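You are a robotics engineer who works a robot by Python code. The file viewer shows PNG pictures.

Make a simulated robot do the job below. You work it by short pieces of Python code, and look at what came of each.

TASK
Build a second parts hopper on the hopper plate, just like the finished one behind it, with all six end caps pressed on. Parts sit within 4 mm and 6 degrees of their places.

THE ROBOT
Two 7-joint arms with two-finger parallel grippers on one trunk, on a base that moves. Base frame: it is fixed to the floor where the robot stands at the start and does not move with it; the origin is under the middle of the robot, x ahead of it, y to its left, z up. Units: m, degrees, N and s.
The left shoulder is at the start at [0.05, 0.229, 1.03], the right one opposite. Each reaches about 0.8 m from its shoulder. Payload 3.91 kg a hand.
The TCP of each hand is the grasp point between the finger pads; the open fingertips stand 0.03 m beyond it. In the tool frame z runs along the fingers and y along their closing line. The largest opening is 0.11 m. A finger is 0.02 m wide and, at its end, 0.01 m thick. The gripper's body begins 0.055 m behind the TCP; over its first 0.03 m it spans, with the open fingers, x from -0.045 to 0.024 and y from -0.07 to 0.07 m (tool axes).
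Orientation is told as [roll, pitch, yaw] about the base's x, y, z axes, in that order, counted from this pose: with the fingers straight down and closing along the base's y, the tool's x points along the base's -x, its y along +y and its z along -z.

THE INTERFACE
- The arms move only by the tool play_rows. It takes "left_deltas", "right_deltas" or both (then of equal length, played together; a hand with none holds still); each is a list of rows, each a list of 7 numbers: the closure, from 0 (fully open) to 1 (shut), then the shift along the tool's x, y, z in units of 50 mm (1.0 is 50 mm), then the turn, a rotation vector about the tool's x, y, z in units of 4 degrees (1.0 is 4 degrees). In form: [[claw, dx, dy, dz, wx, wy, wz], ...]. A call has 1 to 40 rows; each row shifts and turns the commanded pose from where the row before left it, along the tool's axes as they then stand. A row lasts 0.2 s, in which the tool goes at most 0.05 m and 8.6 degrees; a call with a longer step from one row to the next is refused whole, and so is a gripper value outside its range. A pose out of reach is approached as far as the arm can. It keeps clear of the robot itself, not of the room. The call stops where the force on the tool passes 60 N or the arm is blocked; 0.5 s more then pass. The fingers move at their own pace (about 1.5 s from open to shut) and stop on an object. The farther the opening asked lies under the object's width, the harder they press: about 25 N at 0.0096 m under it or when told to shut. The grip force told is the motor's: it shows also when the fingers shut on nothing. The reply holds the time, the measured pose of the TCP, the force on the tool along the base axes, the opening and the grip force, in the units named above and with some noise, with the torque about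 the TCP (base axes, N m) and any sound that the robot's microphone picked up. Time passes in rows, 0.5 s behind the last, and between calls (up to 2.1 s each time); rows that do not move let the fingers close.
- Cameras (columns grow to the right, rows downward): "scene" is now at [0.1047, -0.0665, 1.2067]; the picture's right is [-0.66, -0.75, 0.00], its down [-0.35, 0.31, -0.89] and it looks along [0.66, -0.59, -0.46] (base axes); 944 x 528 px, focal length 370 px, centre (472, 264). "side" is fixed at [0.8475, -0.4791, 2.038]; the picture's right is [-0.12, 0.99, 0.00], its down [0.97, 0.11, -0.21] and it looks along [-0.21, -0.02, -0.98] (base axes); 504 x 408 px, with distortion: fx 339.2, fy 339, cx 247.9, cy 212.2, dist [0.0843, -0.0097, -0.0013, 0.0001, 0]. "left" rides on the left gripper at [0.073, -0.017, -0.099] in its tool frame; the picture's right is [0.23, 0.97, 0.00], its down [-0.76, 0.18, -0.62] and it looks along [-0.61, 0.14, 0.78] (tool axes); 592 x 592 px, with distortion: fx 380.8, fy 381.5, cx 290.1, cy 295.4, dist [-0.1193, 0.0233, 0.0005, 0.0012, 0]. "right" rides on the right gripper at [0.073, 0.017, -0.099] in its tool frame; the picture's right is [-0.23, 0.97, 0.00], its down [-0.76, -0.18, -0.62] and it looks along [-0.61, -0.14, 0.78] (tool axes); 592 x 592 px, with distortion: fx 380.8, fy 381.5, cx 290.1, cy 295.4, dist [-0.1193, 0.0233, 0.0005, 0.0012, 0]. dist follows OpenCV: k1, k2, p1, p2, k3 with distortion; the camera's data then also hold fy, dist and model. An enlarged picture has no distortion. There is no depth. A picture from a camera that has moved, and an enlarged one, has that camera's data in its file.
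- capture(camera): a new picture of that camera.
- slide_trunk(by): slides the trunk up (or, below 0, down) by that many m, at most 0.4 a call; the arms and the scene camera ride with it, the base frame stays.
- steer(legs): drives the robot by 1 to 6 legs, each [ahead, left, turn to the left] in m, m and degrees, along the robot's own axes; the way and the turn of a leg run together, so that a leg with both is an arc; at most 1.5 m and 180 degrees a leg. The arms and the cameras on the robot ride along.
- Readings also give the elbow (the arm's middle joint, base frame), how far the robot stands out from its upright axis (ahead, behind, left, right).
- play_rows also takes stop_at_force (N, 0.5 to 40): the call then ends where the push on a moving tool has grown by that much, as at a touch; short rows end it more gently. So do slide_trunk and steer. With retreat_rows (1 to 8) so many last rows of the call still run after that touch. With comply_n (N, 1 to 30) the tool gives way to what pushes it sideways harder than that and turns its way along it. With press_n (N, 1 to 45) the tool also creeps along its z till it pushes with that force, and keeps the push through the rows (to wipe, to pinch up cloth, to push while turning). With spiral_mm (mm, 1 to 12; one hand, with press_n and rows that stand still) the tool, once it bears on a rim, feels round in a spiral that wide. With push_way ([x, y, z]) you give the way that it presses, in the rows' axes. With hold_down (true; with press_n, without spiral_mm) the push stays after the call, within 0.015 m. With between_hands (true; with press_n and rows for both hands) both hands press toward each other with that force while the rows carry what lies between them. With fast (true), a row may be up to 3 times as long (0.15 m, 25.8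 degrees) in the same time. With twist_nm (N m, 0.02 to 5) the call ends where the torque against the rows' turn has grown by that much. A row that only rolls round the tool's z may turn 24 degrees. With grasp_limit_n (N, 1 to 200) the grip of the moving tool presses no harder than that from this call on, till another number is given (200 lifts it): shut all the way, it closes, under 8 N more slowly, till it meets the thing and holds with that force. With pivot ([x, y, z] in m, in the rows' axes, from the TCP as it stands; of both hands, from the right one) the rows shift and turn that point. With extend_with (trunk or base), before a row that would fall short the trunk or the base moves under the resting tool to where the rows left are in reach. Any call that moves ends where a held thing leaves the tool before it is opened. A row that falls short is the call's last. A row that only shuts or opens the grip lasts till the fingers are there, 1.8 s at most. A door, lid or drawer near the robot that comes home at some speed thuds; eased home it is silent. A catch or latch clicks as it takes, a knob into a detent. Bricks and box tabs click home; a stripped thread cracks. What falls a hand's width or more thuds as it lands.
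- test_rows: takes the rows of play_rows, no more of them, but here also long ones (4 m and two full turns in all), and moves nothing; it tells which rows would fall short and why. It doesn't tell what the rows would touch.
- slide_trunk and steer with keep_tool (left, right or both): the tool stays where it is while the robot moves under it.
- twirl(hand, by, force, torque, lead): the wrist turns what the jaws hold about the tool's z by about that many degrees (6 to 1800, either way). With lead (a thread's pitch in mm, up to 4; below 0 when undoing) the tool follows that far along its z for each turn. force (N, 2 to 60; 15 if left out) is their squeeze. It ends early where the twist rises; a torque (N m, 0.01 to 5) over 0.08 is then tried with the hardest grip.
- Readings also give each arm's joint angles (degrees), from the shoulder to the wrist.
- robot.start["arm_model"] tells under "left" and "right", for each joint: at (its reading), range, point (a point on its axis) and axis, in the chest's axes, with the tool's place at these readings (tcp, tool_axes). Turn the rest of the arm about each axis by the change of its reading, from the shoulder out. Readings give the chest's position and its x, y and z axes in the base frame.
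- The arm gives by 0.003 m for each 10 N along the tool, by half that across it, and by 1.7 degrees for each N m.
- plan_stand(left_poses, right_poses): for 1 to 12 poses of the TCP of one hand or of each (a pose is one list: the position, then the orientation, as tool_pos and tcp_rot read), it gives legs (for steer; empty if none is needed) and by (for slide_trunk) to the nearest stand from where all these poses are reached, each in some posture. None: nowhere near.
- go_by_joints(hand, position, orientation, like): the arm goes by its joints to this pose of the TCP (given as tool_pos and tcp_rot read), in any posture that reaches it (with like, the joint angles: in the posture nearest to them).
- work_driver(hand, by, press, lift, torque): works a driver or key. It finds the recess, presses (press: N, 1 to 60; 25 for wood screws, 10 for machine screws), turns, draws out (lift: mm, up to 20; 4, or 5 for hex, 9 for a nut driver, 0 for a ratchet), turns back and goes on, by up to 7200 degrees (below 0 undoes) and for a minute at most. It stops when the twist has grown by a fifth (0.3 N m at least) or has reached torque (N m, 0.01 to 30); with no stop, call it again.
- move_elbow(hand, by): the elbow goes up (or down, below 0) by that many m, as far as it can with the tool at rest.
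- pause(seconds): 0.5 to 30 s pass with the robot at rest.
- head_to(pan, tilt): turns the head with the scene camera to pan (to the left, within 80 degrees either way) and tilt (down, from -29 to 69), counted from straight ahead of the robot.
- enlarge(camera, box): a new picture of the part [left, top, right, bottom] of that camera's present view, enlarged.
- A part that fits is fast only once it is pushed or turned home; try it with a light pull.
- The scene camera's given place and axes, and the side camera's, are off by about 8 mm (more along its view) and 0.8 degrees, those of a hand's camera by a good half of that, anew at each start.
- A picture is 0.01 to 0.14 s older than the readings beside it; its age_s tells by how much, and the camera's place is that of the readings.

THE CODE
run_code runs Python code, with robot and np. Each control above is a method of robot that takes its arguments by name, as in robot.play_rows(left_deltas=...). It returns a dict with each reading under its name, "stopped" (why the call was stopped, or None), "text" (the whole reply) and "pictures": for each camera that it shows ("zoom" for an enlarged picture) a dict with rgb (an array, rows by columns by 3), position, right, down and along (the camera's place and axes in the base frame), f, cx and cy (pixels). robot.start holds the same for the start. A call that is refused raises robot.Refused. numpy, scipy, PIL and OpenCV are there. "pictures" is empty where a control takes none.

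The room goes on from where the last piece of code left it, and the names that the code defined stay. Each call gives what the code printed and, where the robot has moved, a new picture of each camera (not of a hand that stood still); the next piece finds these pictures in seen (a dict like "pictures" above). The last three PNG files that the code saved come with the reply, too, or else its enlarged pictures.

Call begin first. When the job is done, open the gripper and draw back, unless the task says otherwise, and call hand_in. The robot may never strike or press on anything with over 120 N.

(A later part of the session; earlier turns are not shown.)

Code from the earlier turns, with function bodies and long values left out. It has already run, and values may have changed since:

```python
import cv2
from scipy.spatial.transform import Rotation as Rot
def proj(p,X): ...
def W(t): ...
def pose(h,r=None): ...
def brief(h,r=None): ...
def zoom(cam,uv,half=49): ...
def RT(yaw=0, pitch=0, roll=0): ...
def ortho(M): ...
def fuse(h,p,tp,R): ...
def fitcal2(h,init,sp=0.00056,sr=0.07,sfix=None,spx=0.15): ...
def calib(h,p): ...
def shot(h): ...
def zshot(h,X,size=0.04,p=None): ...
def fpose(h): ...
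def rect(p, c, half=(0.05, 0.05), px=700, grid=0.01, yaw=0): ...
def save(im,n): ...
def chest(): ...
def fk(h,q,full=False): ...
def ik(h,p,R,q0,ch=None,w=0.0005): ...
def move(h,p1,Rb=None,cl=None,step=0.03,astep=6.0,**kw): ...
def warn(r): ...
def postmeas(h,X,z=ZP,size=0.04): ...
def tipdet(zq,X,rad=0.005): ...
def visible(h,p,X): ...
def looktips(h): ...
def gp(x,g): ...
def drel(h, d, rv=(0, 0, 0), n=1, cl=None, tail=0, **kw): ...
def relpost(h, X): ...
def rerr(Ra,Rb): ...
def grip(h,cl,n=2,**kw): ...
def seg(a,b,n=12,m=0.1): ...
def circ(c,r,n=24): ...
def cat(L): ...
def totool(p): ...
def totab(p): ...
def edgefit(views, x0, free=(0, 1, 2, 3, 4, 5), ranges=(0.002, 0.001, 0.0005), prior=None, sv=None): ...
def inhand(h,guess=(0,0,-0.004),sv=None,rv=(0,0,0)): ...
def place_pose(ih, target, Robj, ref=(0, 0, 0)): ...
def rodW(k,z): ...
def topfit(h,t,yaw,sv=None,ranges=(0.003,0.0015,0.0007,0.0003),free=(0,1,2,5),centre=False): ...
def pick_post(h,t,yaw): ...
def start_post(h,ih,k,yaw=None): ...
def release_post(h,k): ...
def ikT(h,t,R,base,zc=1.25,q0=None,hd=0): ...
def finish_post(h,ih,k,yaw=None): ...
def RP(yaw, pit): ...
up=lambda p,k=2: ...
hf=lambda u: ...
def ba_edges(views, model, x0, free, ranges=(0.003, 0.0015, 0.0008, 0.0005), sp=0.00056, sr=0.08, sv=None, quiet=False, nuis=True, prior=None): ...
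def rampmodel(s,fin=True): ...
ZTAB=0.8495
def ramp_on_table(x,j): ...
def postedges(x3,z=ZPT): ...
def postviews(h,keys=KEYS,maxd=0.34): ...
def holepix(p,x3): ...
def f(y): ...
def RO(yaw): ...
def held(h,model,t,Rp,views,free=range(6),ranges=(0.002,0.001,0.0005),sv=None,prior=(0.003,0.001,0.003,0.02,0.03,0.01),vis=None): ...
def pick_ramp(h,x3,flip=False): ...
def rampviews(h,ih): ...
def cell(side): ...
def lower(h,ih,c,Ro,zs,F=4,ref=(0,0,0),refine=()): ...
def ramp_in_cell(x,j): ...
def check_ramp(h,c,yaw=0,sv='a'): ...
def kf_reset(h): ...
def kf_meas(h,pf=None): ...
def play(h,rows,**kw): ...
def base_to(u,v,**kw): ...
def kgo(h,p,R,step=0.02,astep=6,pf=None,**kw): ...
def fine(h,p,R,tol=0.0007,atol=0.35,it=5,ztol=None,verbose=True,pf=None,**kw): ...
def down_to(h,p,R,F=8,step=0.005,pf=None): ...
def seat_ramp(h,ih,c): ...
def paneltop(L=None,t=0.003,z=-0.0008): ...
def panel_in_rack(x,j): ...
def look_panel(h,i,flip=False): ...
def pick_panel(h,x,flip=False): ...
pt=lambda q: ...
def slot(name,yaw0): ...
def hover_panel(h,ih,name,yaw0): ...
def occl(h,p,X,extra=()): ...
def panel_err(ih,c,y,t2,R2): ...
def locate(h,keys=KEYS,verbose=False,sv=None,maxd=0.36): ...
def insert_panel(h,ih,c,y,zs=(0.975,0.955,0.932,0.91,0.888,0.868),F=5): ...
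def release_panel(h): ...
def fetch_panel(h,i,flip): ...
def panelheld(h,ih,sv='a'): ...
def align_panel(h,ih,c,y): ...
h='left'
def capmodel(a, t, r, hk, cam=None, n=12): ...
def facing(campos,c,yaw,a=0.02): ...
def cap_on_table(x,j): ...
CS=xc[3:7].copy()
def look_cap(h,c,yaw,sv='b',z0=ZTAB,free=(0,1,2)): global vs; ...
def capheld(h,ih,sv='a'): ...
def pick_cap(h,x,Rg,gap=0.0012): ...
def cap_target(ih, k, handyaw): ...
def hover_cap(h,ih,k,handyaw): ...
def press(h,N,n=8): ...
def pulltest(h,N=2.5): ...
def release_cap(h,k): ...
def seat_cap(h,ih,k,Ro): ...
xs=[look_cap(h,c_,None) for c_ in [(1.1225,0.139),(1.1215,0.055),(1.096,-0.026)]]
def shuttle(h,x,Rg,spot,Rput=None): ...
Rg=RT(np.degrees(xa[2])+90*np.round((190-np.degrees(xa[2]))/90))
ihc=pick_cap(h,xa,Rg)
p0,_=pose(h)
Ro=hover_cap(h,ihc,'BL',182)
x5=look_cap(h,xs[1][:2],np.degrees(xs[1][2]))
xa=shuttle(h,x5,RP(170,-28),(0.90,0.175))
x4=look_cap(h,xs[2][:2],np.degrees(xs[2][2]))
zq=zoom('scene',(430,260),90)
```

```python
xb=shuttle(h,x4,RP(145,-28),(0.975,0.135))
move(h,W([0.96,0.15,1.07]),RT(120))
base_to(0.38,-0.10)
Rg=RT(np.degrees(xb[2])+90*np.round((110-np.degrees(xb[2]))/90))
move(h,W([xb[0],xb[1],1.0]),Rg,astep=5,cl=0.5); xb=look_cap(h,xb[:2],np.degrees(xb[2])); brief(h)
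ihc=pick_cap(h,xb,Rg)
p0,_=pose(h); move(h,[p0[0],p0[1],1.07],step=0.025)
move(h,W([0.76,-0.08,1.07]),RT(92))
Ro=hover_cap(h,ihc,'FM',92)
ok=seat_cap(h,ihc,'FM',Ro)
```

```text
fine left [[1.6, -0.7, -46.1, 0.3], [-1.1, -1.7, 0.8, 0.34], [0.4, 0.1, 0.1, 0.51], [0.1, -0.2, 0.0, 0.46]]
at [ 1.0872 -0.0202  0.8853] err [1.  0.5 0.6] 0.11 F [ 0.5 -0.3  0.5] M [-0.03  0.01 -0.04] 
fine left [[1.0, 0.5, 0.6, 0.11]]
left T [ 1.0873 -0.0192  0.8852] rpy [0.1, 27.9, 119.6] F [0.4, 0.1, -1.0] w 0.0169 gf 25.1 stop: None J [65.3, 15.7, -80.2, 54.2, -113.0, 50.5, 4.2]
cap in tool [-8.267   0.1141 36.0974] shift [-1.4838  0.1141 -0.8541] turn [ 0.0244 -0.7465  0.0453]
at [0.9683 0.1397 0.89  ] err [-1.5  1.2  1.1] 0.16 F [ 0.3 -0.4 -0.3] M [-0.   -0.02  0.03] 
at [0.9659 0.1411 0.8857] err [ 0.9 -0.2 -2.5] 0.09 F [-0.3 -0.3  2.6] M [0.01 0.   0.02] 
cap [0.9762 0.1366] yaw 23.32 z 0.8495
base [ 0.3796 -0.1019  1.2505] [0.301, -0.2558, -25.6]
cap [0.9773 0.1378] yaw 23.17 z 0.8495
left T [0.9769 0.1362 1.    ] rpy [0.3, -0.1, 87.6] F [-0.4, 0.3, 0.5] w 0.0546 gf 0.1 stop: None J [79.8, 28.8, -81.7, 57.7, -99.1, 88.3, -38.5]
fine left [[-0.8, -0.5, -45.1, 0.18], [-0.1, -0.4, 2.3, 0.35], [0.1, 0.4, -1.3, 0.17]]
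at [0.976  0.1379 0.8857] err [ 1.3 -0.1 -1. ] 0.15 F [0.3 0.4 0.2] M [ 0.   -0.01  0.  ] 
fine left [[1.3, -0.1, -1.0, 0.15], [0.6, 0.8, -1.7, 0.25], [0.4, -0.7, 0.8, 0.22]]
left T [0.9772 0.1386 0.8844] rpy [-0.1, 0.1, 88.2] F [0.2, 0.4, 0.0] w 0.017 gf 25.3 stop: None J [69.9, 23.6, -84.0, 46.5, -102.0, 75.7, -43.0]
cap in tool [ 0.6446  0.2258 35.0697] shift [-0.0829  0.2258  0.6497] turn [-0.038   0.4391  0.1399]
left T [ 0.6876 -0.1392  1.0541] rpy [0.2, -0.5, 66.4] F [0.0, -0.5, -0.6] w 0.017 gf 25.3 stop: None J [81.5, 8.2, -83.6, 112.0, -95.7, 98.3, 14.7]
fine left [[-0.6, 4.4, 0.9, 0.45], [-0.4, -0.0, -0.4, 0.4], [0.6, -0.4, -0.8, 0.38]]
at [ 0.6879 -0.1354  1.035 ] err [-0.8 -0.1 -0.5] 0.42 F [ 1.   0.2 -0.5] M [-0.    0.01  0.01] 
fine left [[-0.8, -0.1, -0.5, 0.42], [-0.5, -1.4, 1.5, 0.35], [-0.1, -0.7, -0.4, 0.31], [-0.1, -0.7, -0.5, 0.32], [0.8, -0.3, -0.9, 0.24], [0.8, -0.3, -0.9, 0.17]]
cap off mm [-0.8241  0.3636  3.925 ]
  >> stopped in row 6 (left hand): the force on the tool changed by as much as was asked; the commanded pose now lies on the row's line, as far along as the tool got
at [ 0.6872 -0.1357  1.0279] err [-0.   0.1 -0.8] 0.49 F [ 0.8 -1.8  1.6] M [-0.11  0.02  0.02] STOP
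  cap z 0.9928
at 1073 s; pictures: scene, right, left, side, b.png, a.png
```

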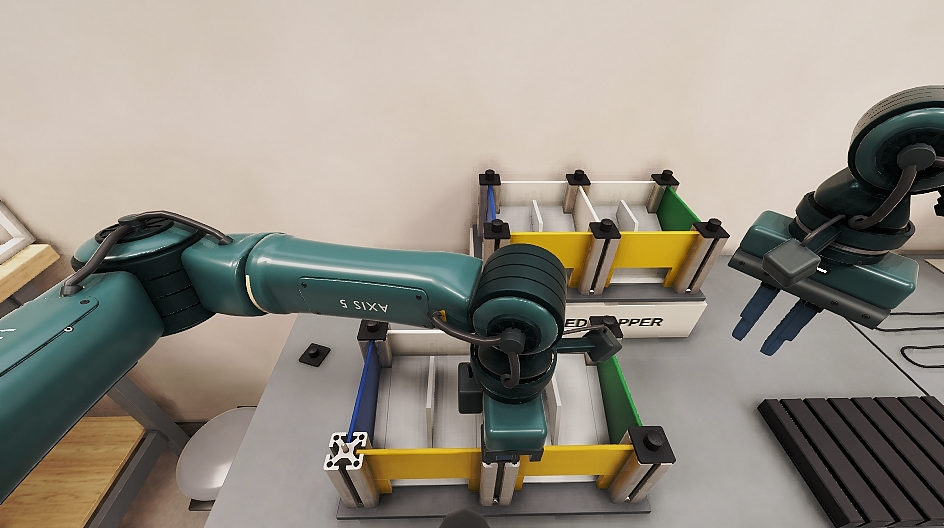

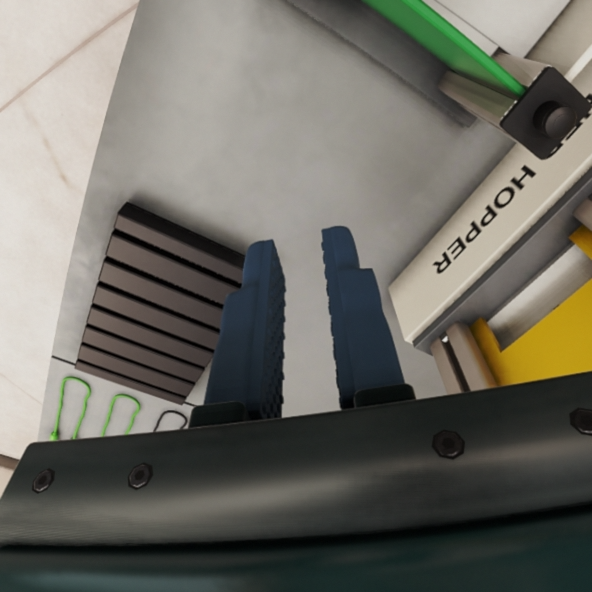

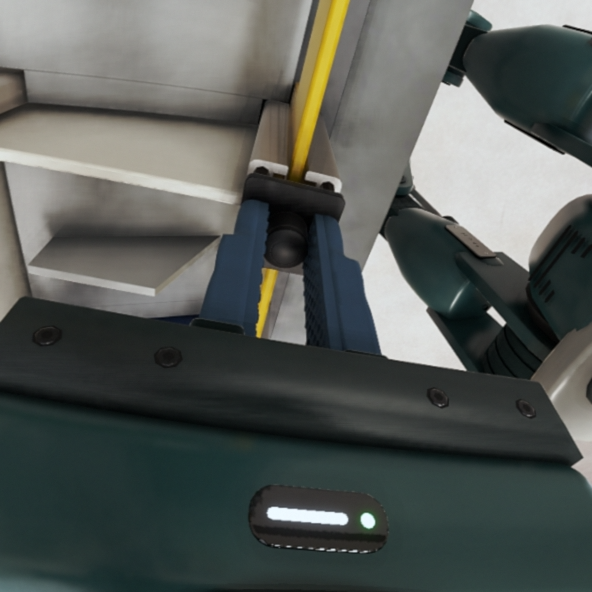

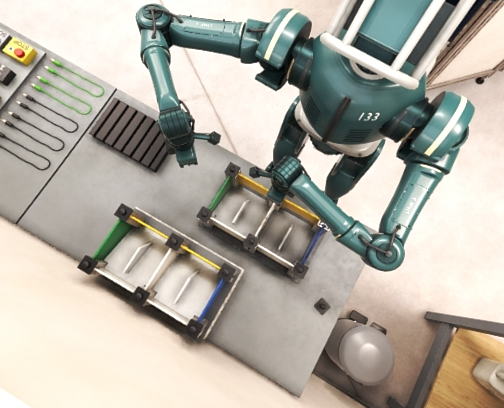

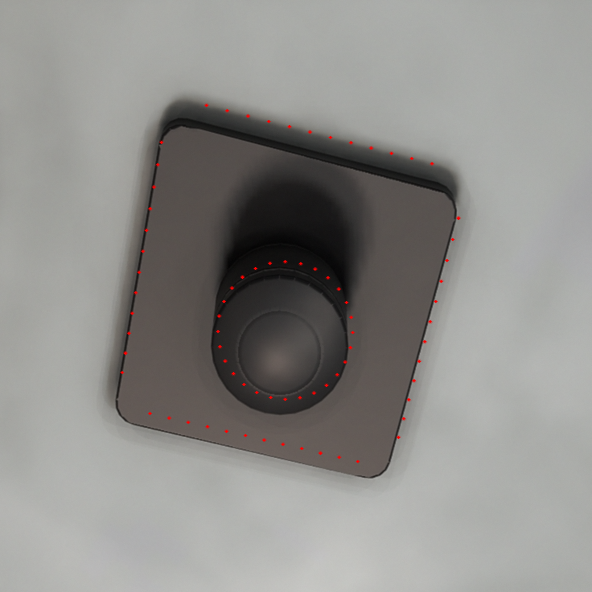

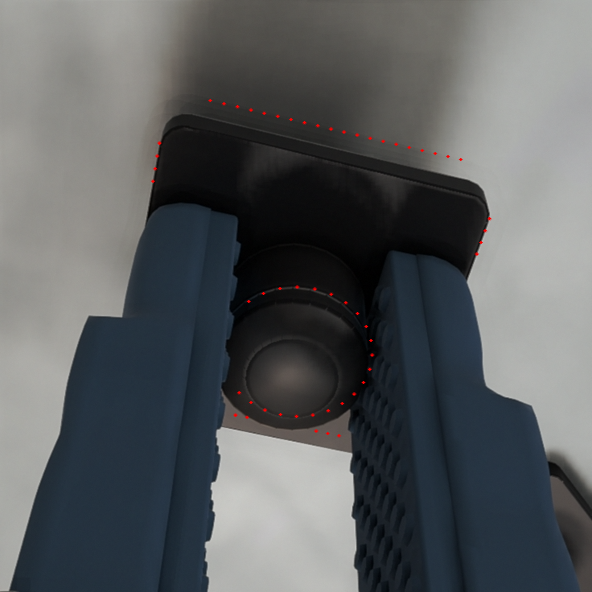

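```python
drel(h,(0,0,0.03),n=4)
_capheld=capheld
def capheld(h,ih,sv='a'):
    # coarse scan along the pads (and over the lean) first, then the edge fit
    p=shot(h); tm,Rm=p['tool']; v=totool(zshot(h,tm+Rm@(ih[0]+ih[1]@[0,0,0.006]),0.036,p))
    g=cv2.GaussianBlur(cv2.cvtColor(np.ascontiguousarray(v['rgb']),cv2.COLOR_RGB2GRAY).astype(np.float32),(0,0),1.0); g=np.log(g+15)
    cam=ih[1].T@(v['position']-ih[0]); P,Tn=capmodel(*CS,cam=facing(cam,np.zeros(2),0),n=20); P,Tn=P[:80],Tn[:80]; N=np.cross(Tn,[0,0,1])
    Xt=P@ih[1].T+ih[0]; m=(Xt[:,0]-ih[0][0]>0.012)|((Xt[:,0]-ih[0][0]<-0.015)&(Xt[:,1]>0.001)&(Xt[:,1]<0.008)); P,N=P[m],N[m]
    s=lambda X:cv2.remap(g,*[k[None].astype(np.float32) for k in proj(v,X).T],cv2.INTER_LINEAR,borderMode=cv2.BORDER_REPLICATE)[0]
    sc_=[((s((P+N*0.0005)@ih[1].T+ih[0]+[dx,0,0])-s((P-N*0.0005)@ih[1].T+ih[0]+[dx,0,0])).mean(),dx) for dx in np.arange(-0.005,0.005,0.0002)]
    dx=max(sc_)[1]; print('scan dx',round(dx*1000,1))
    return _capheld(h,(ih[0]+[dx,0,0],ih[1]),sv)
ihc2=capheld(h,ihc)
```

```text
scan dx -2.2
cap in tool [-1.6053  0.1748 35.1538] shift [-0.05   -0.051   0.0841] turn [ 0.0467 -0.3049  0.4174]
at 1074 s; pictures: scene, left, side, a.png
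```

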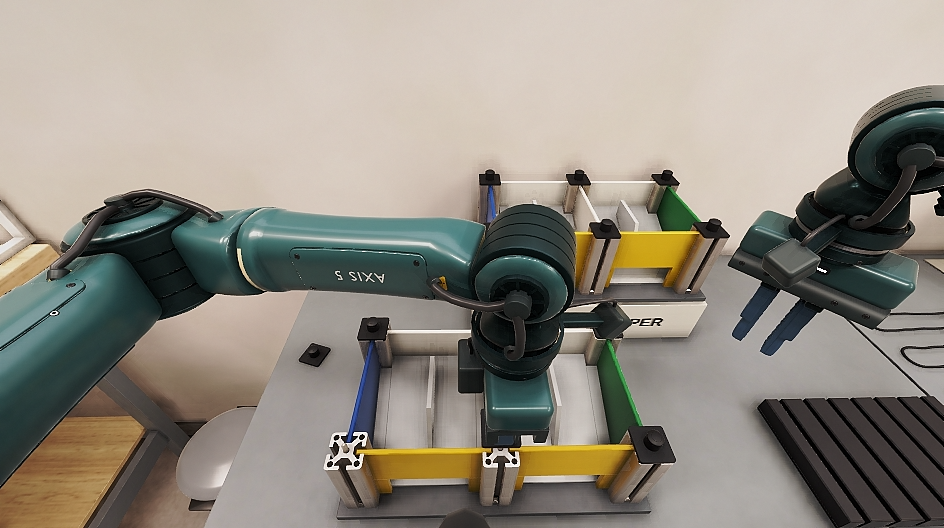

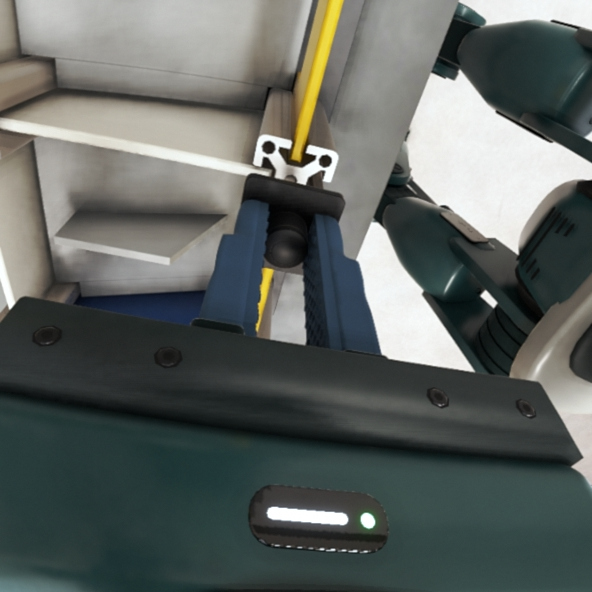

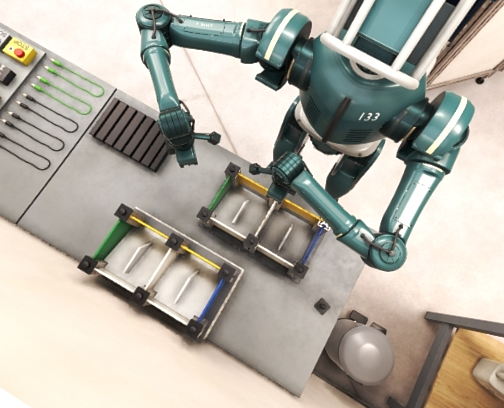

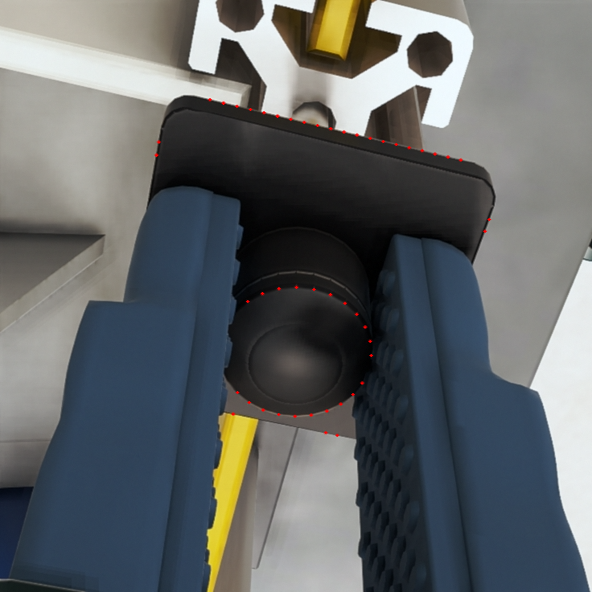

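```python
ihc=ihc2
Ro=hover_cap(h,ihc,'FM',92)
ok=seat_cap(h,ihc,'FM',Ro)
```

```text
left T [ 0.6862 -0.1399  1.0541] rpy [-0.1, -0.4, 67.1] F [-0.2, -0.3, -0.6] w 0.017 gf 25.2 stop: None J [81.5, 8.2, -84.0, 112.4, -96.0, 98.0, 15.8]
fine left [[0.8, 2.1, 1.0, 0.29], [1.1, -1.1, -0.5, 0.31]]
at [ 0.6863 -0.1367  1.0355] err [ 0.9 -0.9 -0.8] 0.21 F [0.1 0.4 0. ] M [-0.03 -0.    0.01] 
fine left [[0.9, -0.9, -0.8, 0.21], [-0.4, -0.7, -0.1, 0.21], [-0.9, 0.7, 0.4, 0.21], [-0.9, 0.7, 0.2, 0.21], [-1.1, 1.2, 0.2, 0.36], [1.2, 0.5, -0.5, 0.32]]
cap off mm [-1.2505 -0.3225  3.4669]
at [ 0.6878 -0.1369  1.0268] err [-0.5 -0.7  0.3] 0.18 F [ 0.1 -2.1 -0.2] M [-0.1  -0.02 -0.02] 
at [ 0.6875 -0.1361  1.022 ] err [-0.3 -1.5 -0.8] 0.25 F [ 0.5 -5.4  1.4] M [-0.13 -0.04  0.04] 
at [ 0.6869 -0.1372  1.0175] err [ 0.4 -0.4 -1.9] 0.02 F [-0.5 -2.2  4.1] M [-0.05  0.02 -0.02] 
  cap z 0.9824
  >> heard: snap
press 15 [ 0.6871 -0.138   1.0174] F [-0.9109 -0.8776 13.4   ]
press 22 [ 0.687  -0.1383  1.016 ] F [-1.1692 -0.3361 20.8   ]
pull (N, mm): [(10.6, (-0.7)), (6.4, (-0.7)), (7.0, (-0.7)), (3.0, (-0.5)), (0.1, (-0.5)), (-2.5, (-0.5))]
True held True
cap [ 0.6862 -0.1363] yaw 1.97 z 0.9824
at 1095 s; pictures: scene, left, side, b.png
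```

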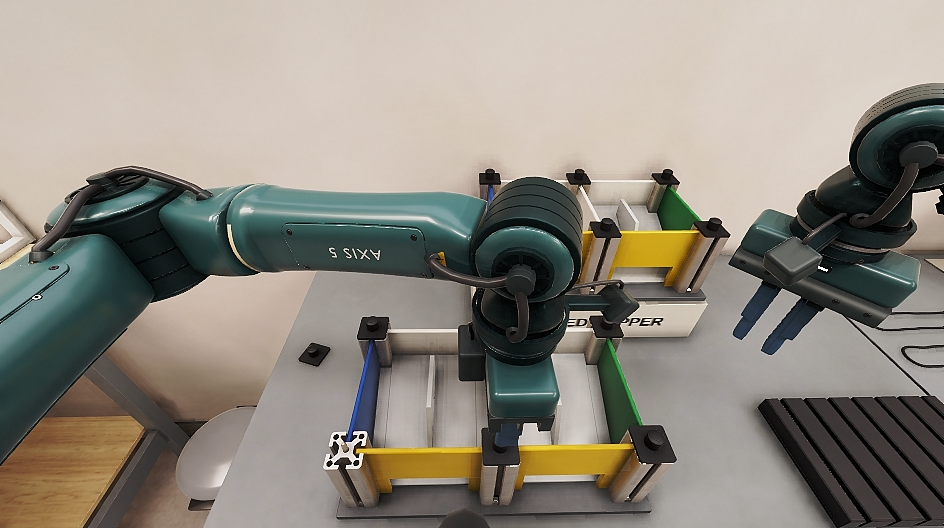

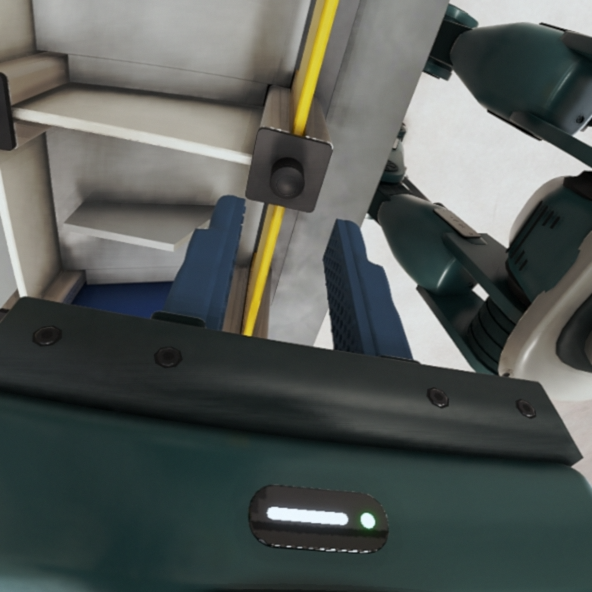

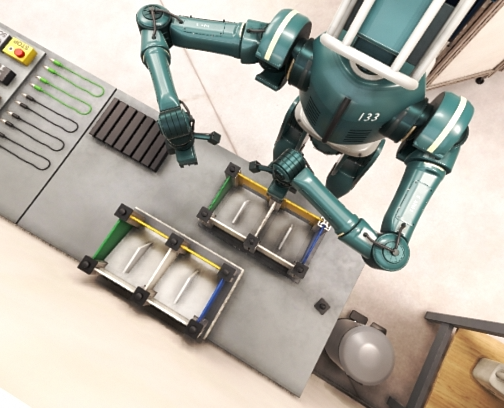

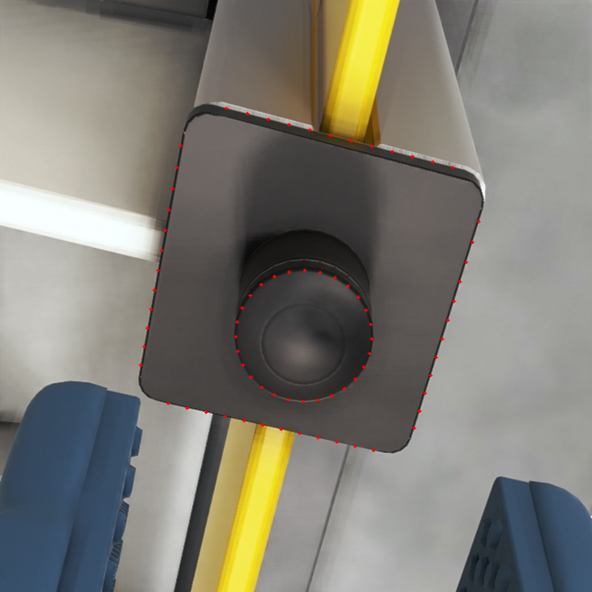

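```python
move(h,W([0.78,-0.05,1.08]),RT(100)); move(h,W([0.89,0.175,1.07]),RT(163.3)); move(h,W([0.90,0.175,1.0]),RT(163.3),cl=0.5)
xa=look_cap(h,xa[:2],None); brief(h)
Rg=RT(np.degrees(xa[2])+90*np.round((163-np.degrees(xa[2]))/90))
ihc=pick_cap(h,xa,Rg)
p0,_=pose(h); move(h,[p0[0],p0[1],1.07],step=0.025)
move(h,W([0.72,0.05,1.07]),RT(182))
Ro=hover_cap(h,ihc,'FL',182)
```

```text
cap [0.8996 0.1754] yaw 73.6 z 0.8495
left T [0.8998 0.1724 0.9952] rpy [0.0, 0.3, 137.8] F [0.1, 0.5, -0.1] w 0.055 gf 0.1 stop: None J [77.1, 46.6, -82.2, 85.0, -98.7, 87.3, 21.1]
fine left [[0.2, 0.5, -45.7, 0.36], [-1.8, 0.2, -0.7, 0.37], [0.5, -0.9, -0.7, 0.26]]
at [0.9008 0.1744 0.8847] err [-1.2  1.   0. ] 0.37 F [0.8 0.2 0.2] M [-0.01 -0.02 -0.01] 
fine left [[-1.2, 1.0, 0.0, 0.37], [-0.7, 0.8, 0.2, 0.27]]
left T [0.9005 0.1749 0.8848] rpy [0.0, -0.2, 137.9] F [0.1, -0.2, -0.6] w 0.0168 gf 25.1 stop: None J [67.0, 42.2, -85.4, 75.7, -103.9, 75.6, 17.9]
scan dx -0.2
cap in tool [-1.2314  0.1526 35.3603] shift [-0.3083  0.1526  0.3987] turn [ 0.0208 -0.0798  0.1325]
left T [0.6848 0.0326 1.0532] rpy [-0.2, -0.3, 156.8] F [-0.5, -0.4, 0.0] w 0.0168 gf 25.5 stop: None J [78.4, 44.2, -80.4, 134.4, -94.6, 97.0, 91.3]
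fine left [[-1.2, 0.6, 2.1, 0.41], [0.8, -0.2, -1.1, 0.4], [-0.8, 0.6, -0.9, 0.39]]
at [0.6841 0.0355 1.035 ] err [-1.4 -1.6 -0.1] 0.27 F [-0.2  0.5  0. ] M [ 0.02 -0.05  0.03] 
fine left [[-1.4, -1.6, -0.1, 0.27], [-0.8, 0.1, 0.2, 0.21], [0.6, 0.9, 0.5, 0.24], [1.5, 0.9, 0.3, 0.29], [0.6, -0.2, 0.2, 0.32], [0.5, -0.1, 0.1, 0.32]]
cap off mm [-0.4658  0.0729  2.8862]
at 1120 s; pictures: scene, left, side, b.png, a.png
```

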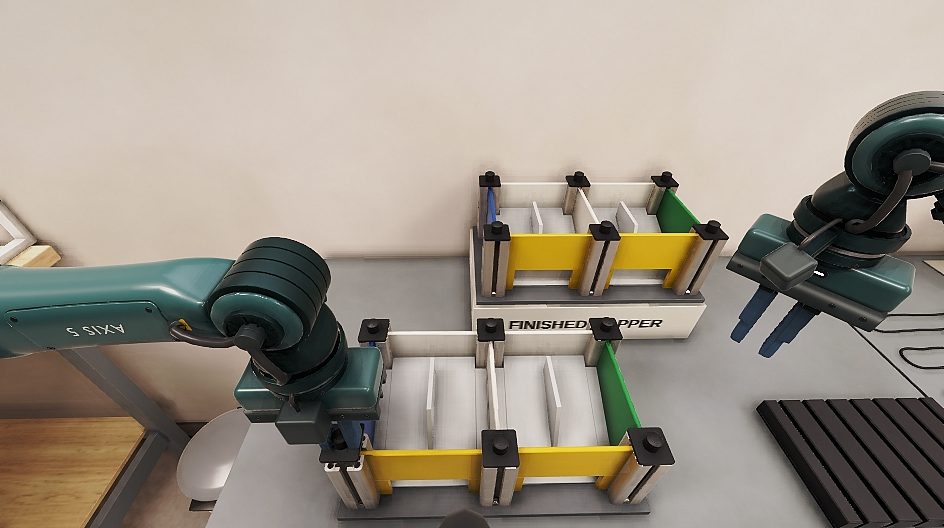

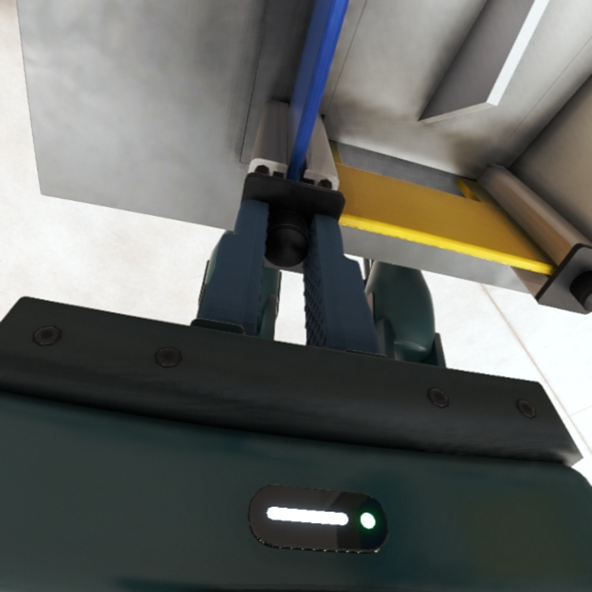

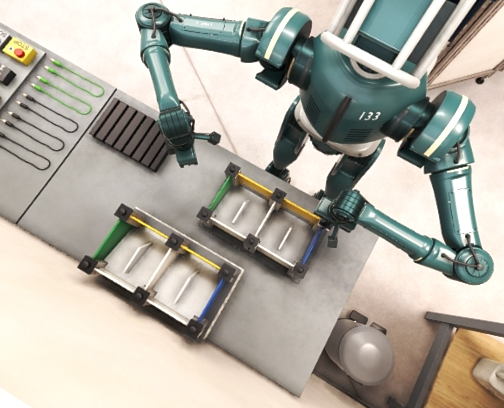

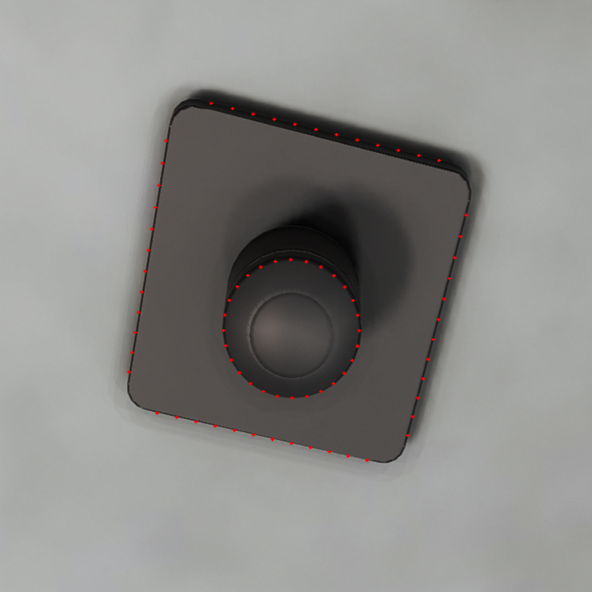

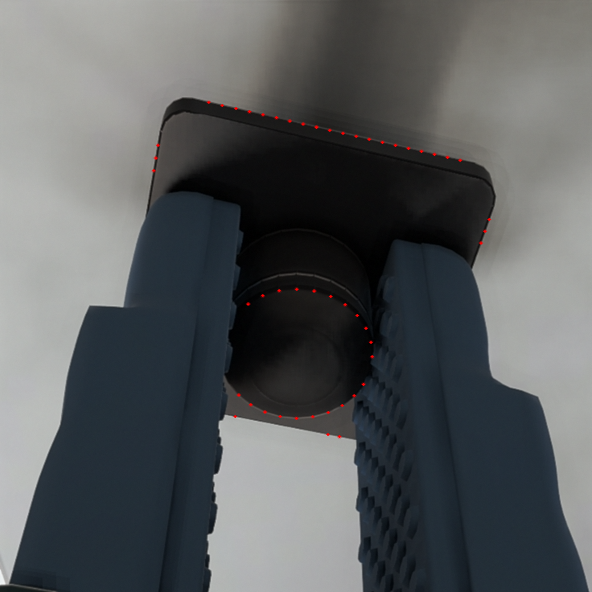

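```python
ok=seat_cap(h,ihc,'FL',Ro)
print(ok)
```

```text
at [0.6825 0.0342 1.0286] err [ 0.2 -0.3 -1.3] 0.29 F [-1.7  0.1 -0.3] M [-0.02  0.01  0.  ] 
at [0.6824 0.0339 1.0216] err [ 0.2 -0.  -0.2] 0.21 F [-0.1 -0.4 -0.2] M [-0.03  0.02  0.02] 
at [0.6814 0.0343 1.0174] err [ 1.3 -0.4 -1.6] 0.36 F [-0.  -2.5  4.5] M [-0.03  0.04 -0.02] 
  cap z 0.9821
  >> heard: snap
press 15 [0.6815 0.0346 1.0176] F [-0.068  -1.2512 12.5   ]
press 22 [0.6822 0.0342 1.0161] F [-0.8943  0.0166 20.4   ]
pull (N, mm): [(9.4, (0.2)), (5.6, (-0.2)), (0.1, (-0.2)), (1.3, (-0.1)), (-4.9, (-0.1))]
True held True
cap [0.6806 0.0339] yaw 1.9 z 0.9818
True
at 1134 s; pictures: scene, left, side, b.png
```

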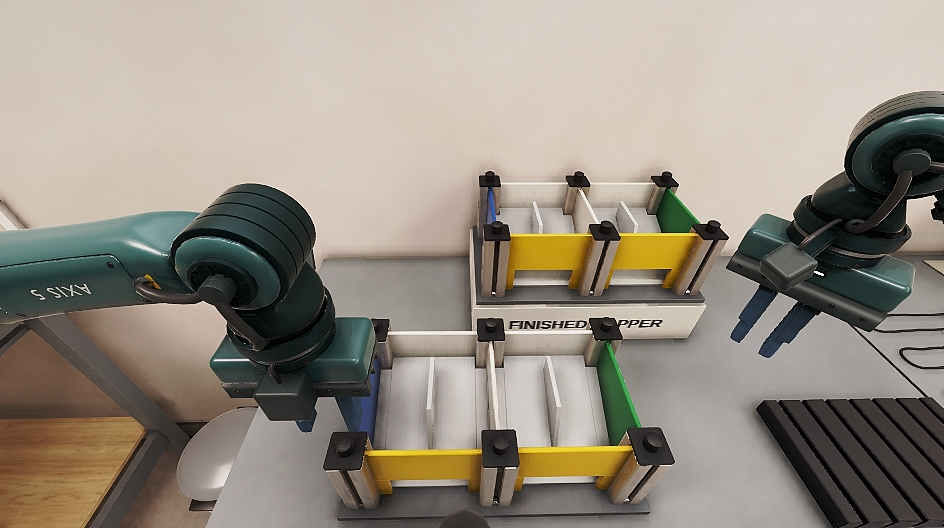

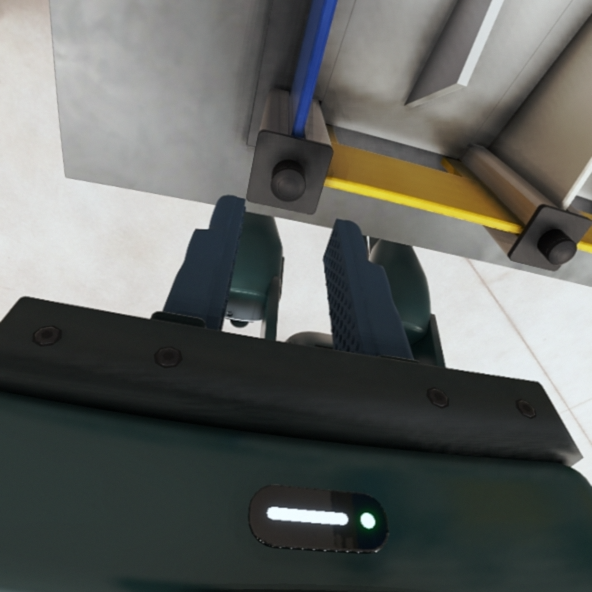

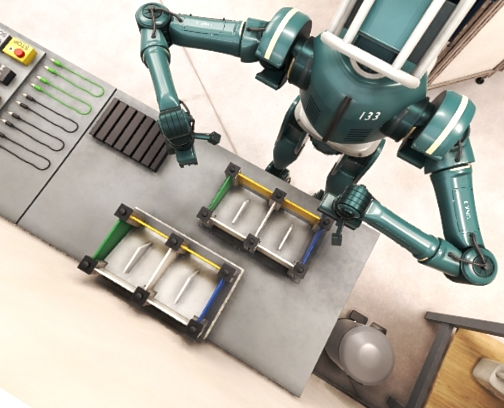

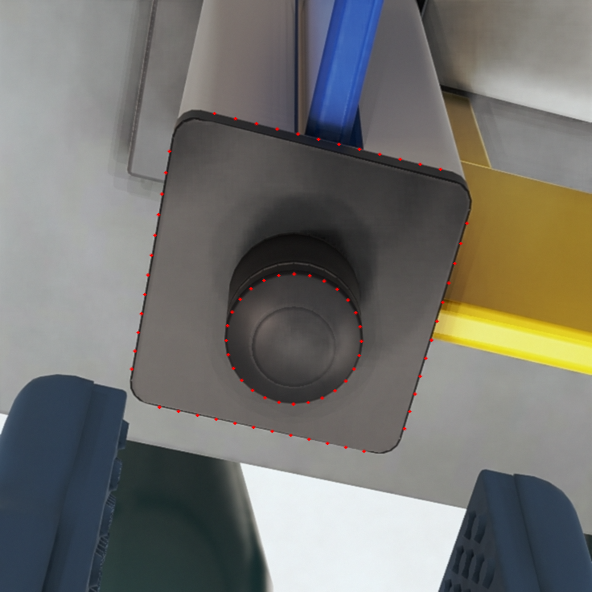

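```python
move('left',W([0.69,0.04,1.13]),RT(182),cl=0.55)
move('left',W([0.70,0.22,1.14]),RT(182),cl=0.0)
grip('left',0.0); grip('right',0.0)
r=robot.pause(seconds=1.0)
print(r['text'][:1500])
a=robot.enlarge(camera='scene',box=[310,290,700,528])
b=robot.enlarge(camera='scene',box=[455,150,745,340])
c=robot.enlarge(camera='side',box=[60,140,350,360])
from PIL import Image
for n,x in (('a',a),('b',b),('c',c)):
    Image.fromarray(x['pictures']['zoom']['rgb']).save(n+'.png')
```

```text
t: 1140.3
left_tool_pos: [0.7276, -0.1014, 1.1409]
left_tcp_rot: [-0.6, 0.2, 156.5]
left_contact_force: [0.4, -0.7, 0.8]
left_mean force: [0.04, 0.06, 0.14]
left_wrist_torque: [0.05, -0.01, -0.03]
left_gripper_width: 0.1099
left_finger_force: 0.2
left_joint angles: [85.8, 79.9, -68.0, 129.4, -79.5, 104.5, 52.4]
left_elbow: [0.6374, 0.1753, 1.2523]
right_tool_pos: [0.5091, -0.6914, 1.1192]
right_tcp_rot: [0.1, 0.2, -70.7]
right_contact_force: [0.2, 0.2, 0.2]
right_mean force: [0.06, -0.01, 0.2]
right_wrist_torque: [0.02, 0.01, -0.01]
right_gripper_width: 0.1099
right_finger_force: 0.1
right_joint angles: [88.0, 70.8, -76.3, 119.7, -84.5, 100.5, -85.2]
right_elbow: [0.2331, -0.795, 1.2532]
trunk travel left (down, up): [-0.47, 0.033]
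robot x, y, heading: [0.3006, -0.2557, -25.6]
stands out: [0.435, 0.295, 0.596, 0.581]
chest position: [0.2987, -0.2529, 1.25]
chest axes: [[0.904, -0.4276, 0.0], [0.4276, 0.904, 0.0], [0.0, 0.0, 1.0]]
head pan, tilt: [0.0, 39.9]
at 1140 s; pictures: scene, right, left, side, a.png, b.png, c.png
```

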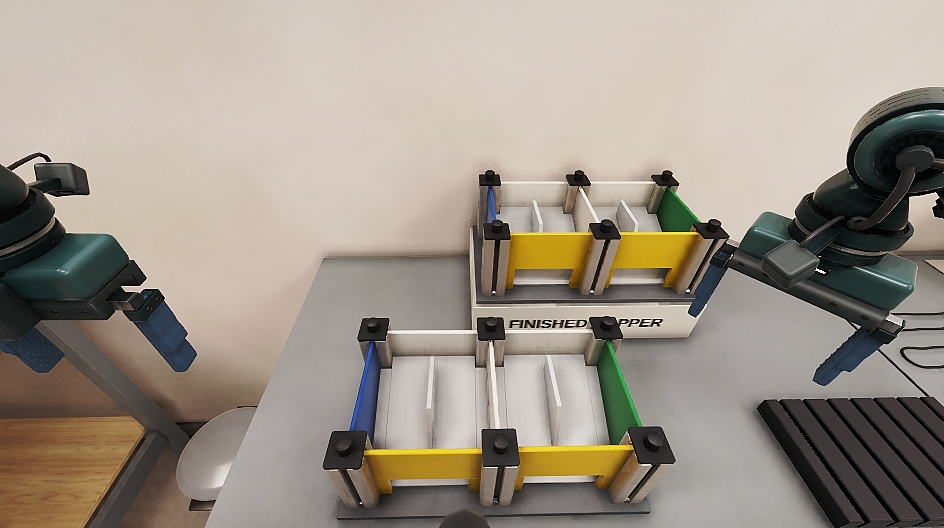

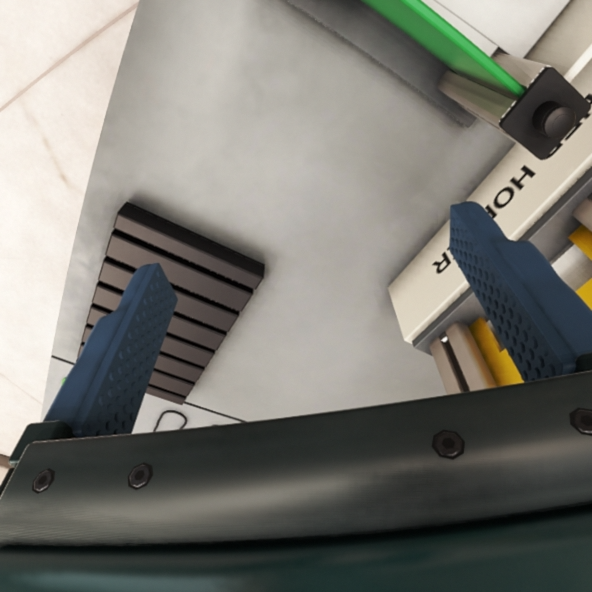

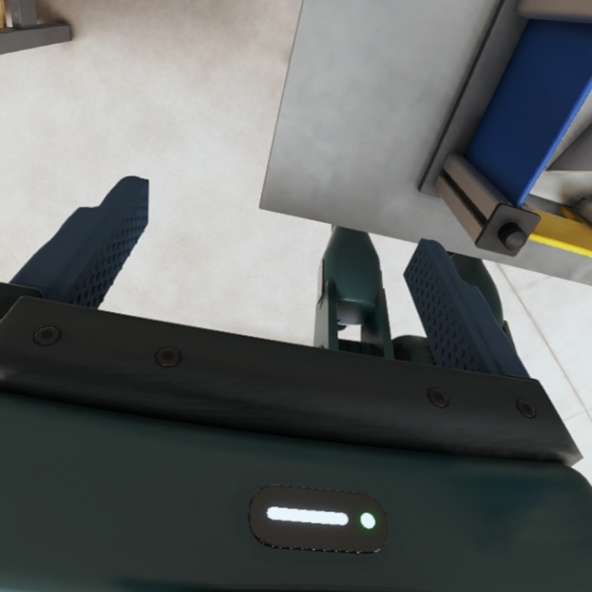

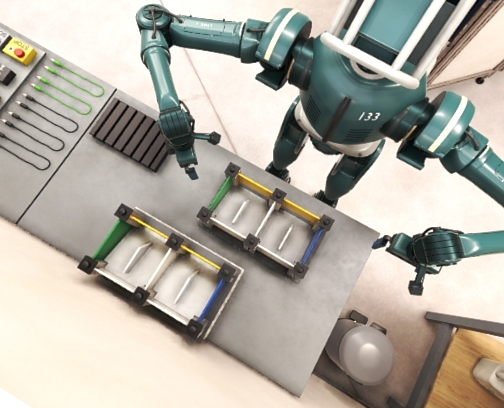

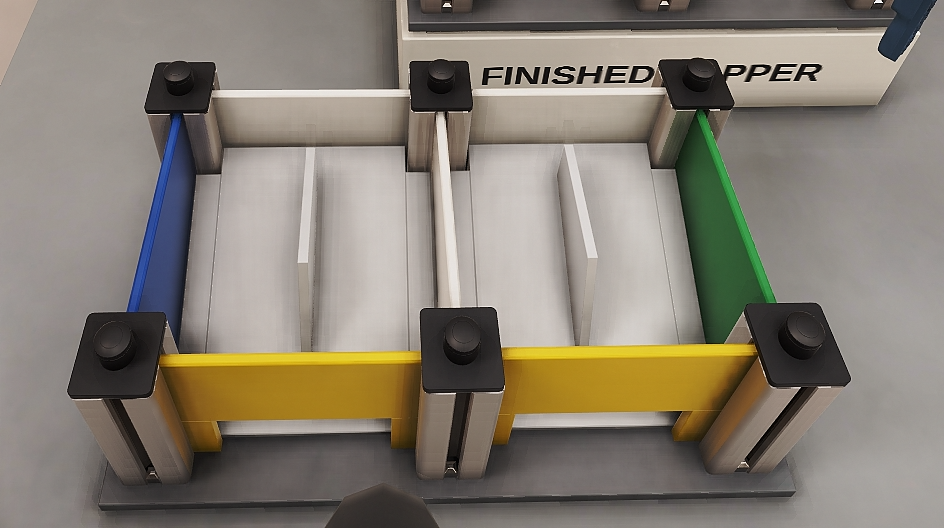

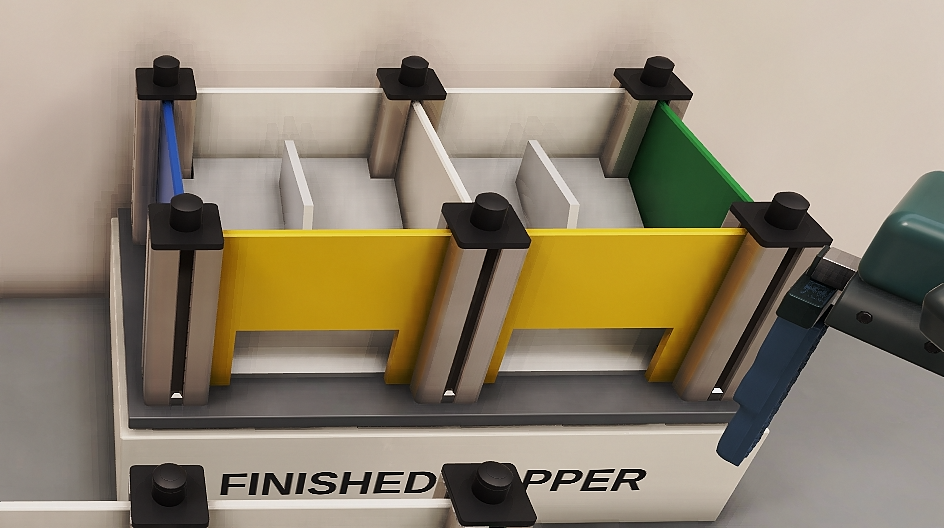

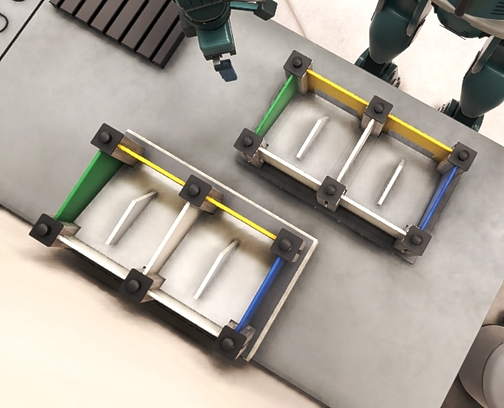

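```python
drel('right',(0,0,0.04),n=3)
r=robot.steer(legs=[[-0.18,0,0]])
print(r['stopped'], r['text'][:600])
robot.head_to(pan=0,tilt=30)
robot.pause(seconds=1.5)
a=robot.enlarge(camera='scene',box=[340,180,680,480])
c=robot.enlarge(camera='side',box=[180,140,350,300])
for n,x in (('a',a),('c',c)):
    Image.fromarray(x['pictures']['zoom']['rgb']).save(n+'.png')
```

```text
None t: 1143.2
left_tool_pos: [0.5614, -0.0231, 1.1403]
left_tcp_rot: [-0.6, 0.1, 156.8]
left_contact_force: [-0.6, -0.6, 1.1]
left_wrist_torque: [-0.02, 0.01, 0.01]
left_gripper_width: 0.1099
left_finger_force: 0.1
left_joint angles: [85.8, 79.9, -68.0, 129.3, -79.5, 104.5, 52.4]
left_elbow: [0.4707, 0.2513, 1.254]
right_tool_pos: [0.3444, -0.612, 1.1581]
right_tcp_rot: [0.0, 0.1, -70.6]
right_contact_force: [0.7, 0.5, 0.6]
right_wrist_torque: [-0.03, -0.03, 0.0]
right_gripper_width: 0.1099
right_finger_force: 0.1
right_joint angles: [91.8, 69.3, -73.1, 117.9, -80.4, 105.9, -84.5]
right_elbow: [0.
at 1146 s; pictures: scene, right, left, side, a.png, c.png
```

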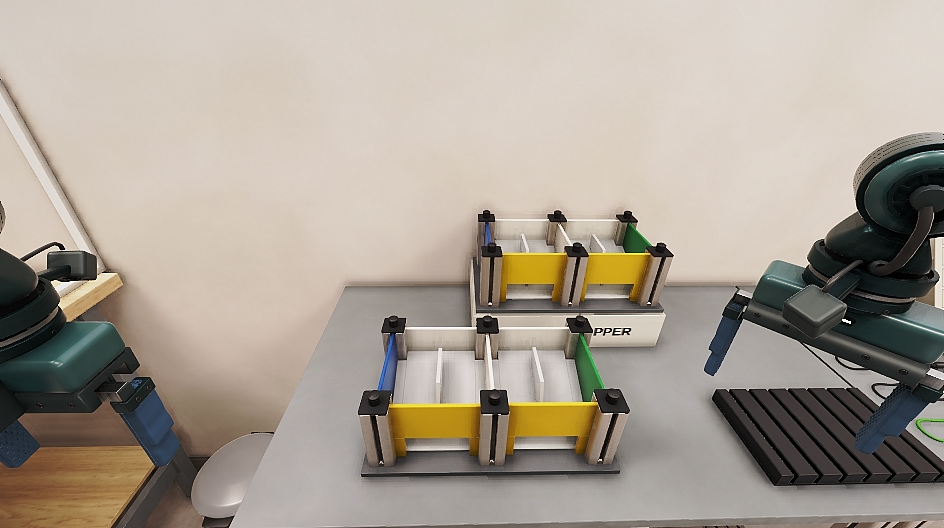

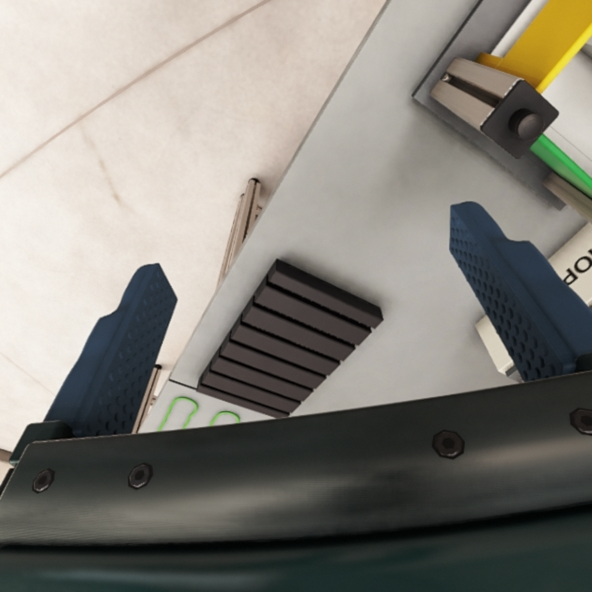

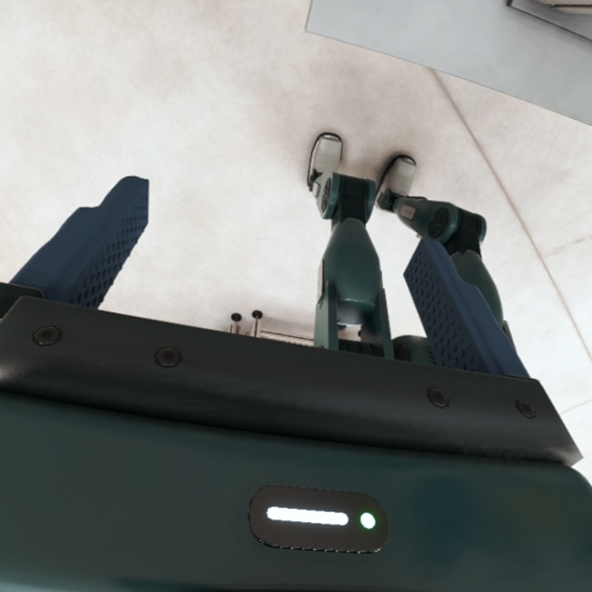

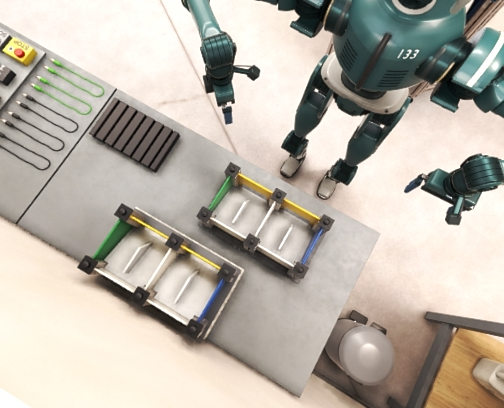

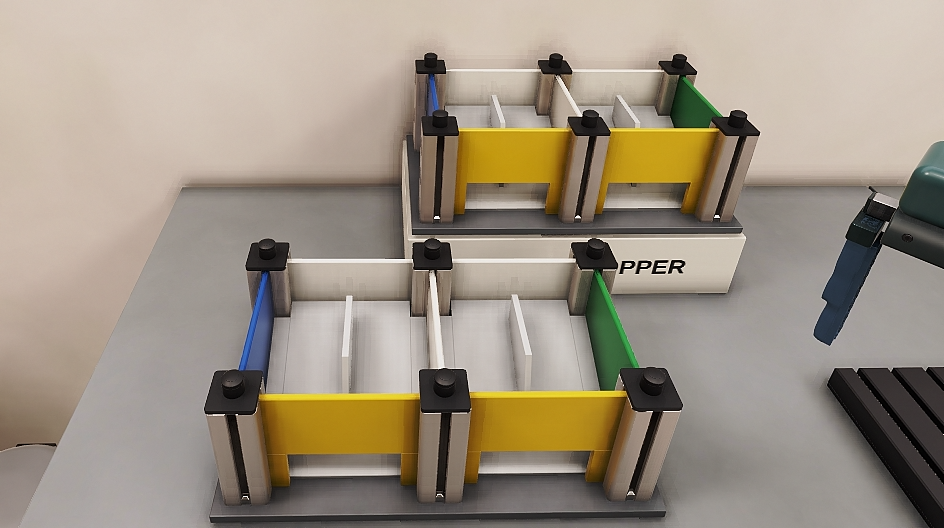

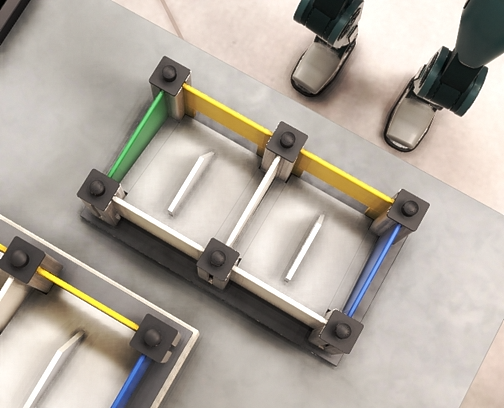

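Request:
hand_in()

```text
Handed in.
```

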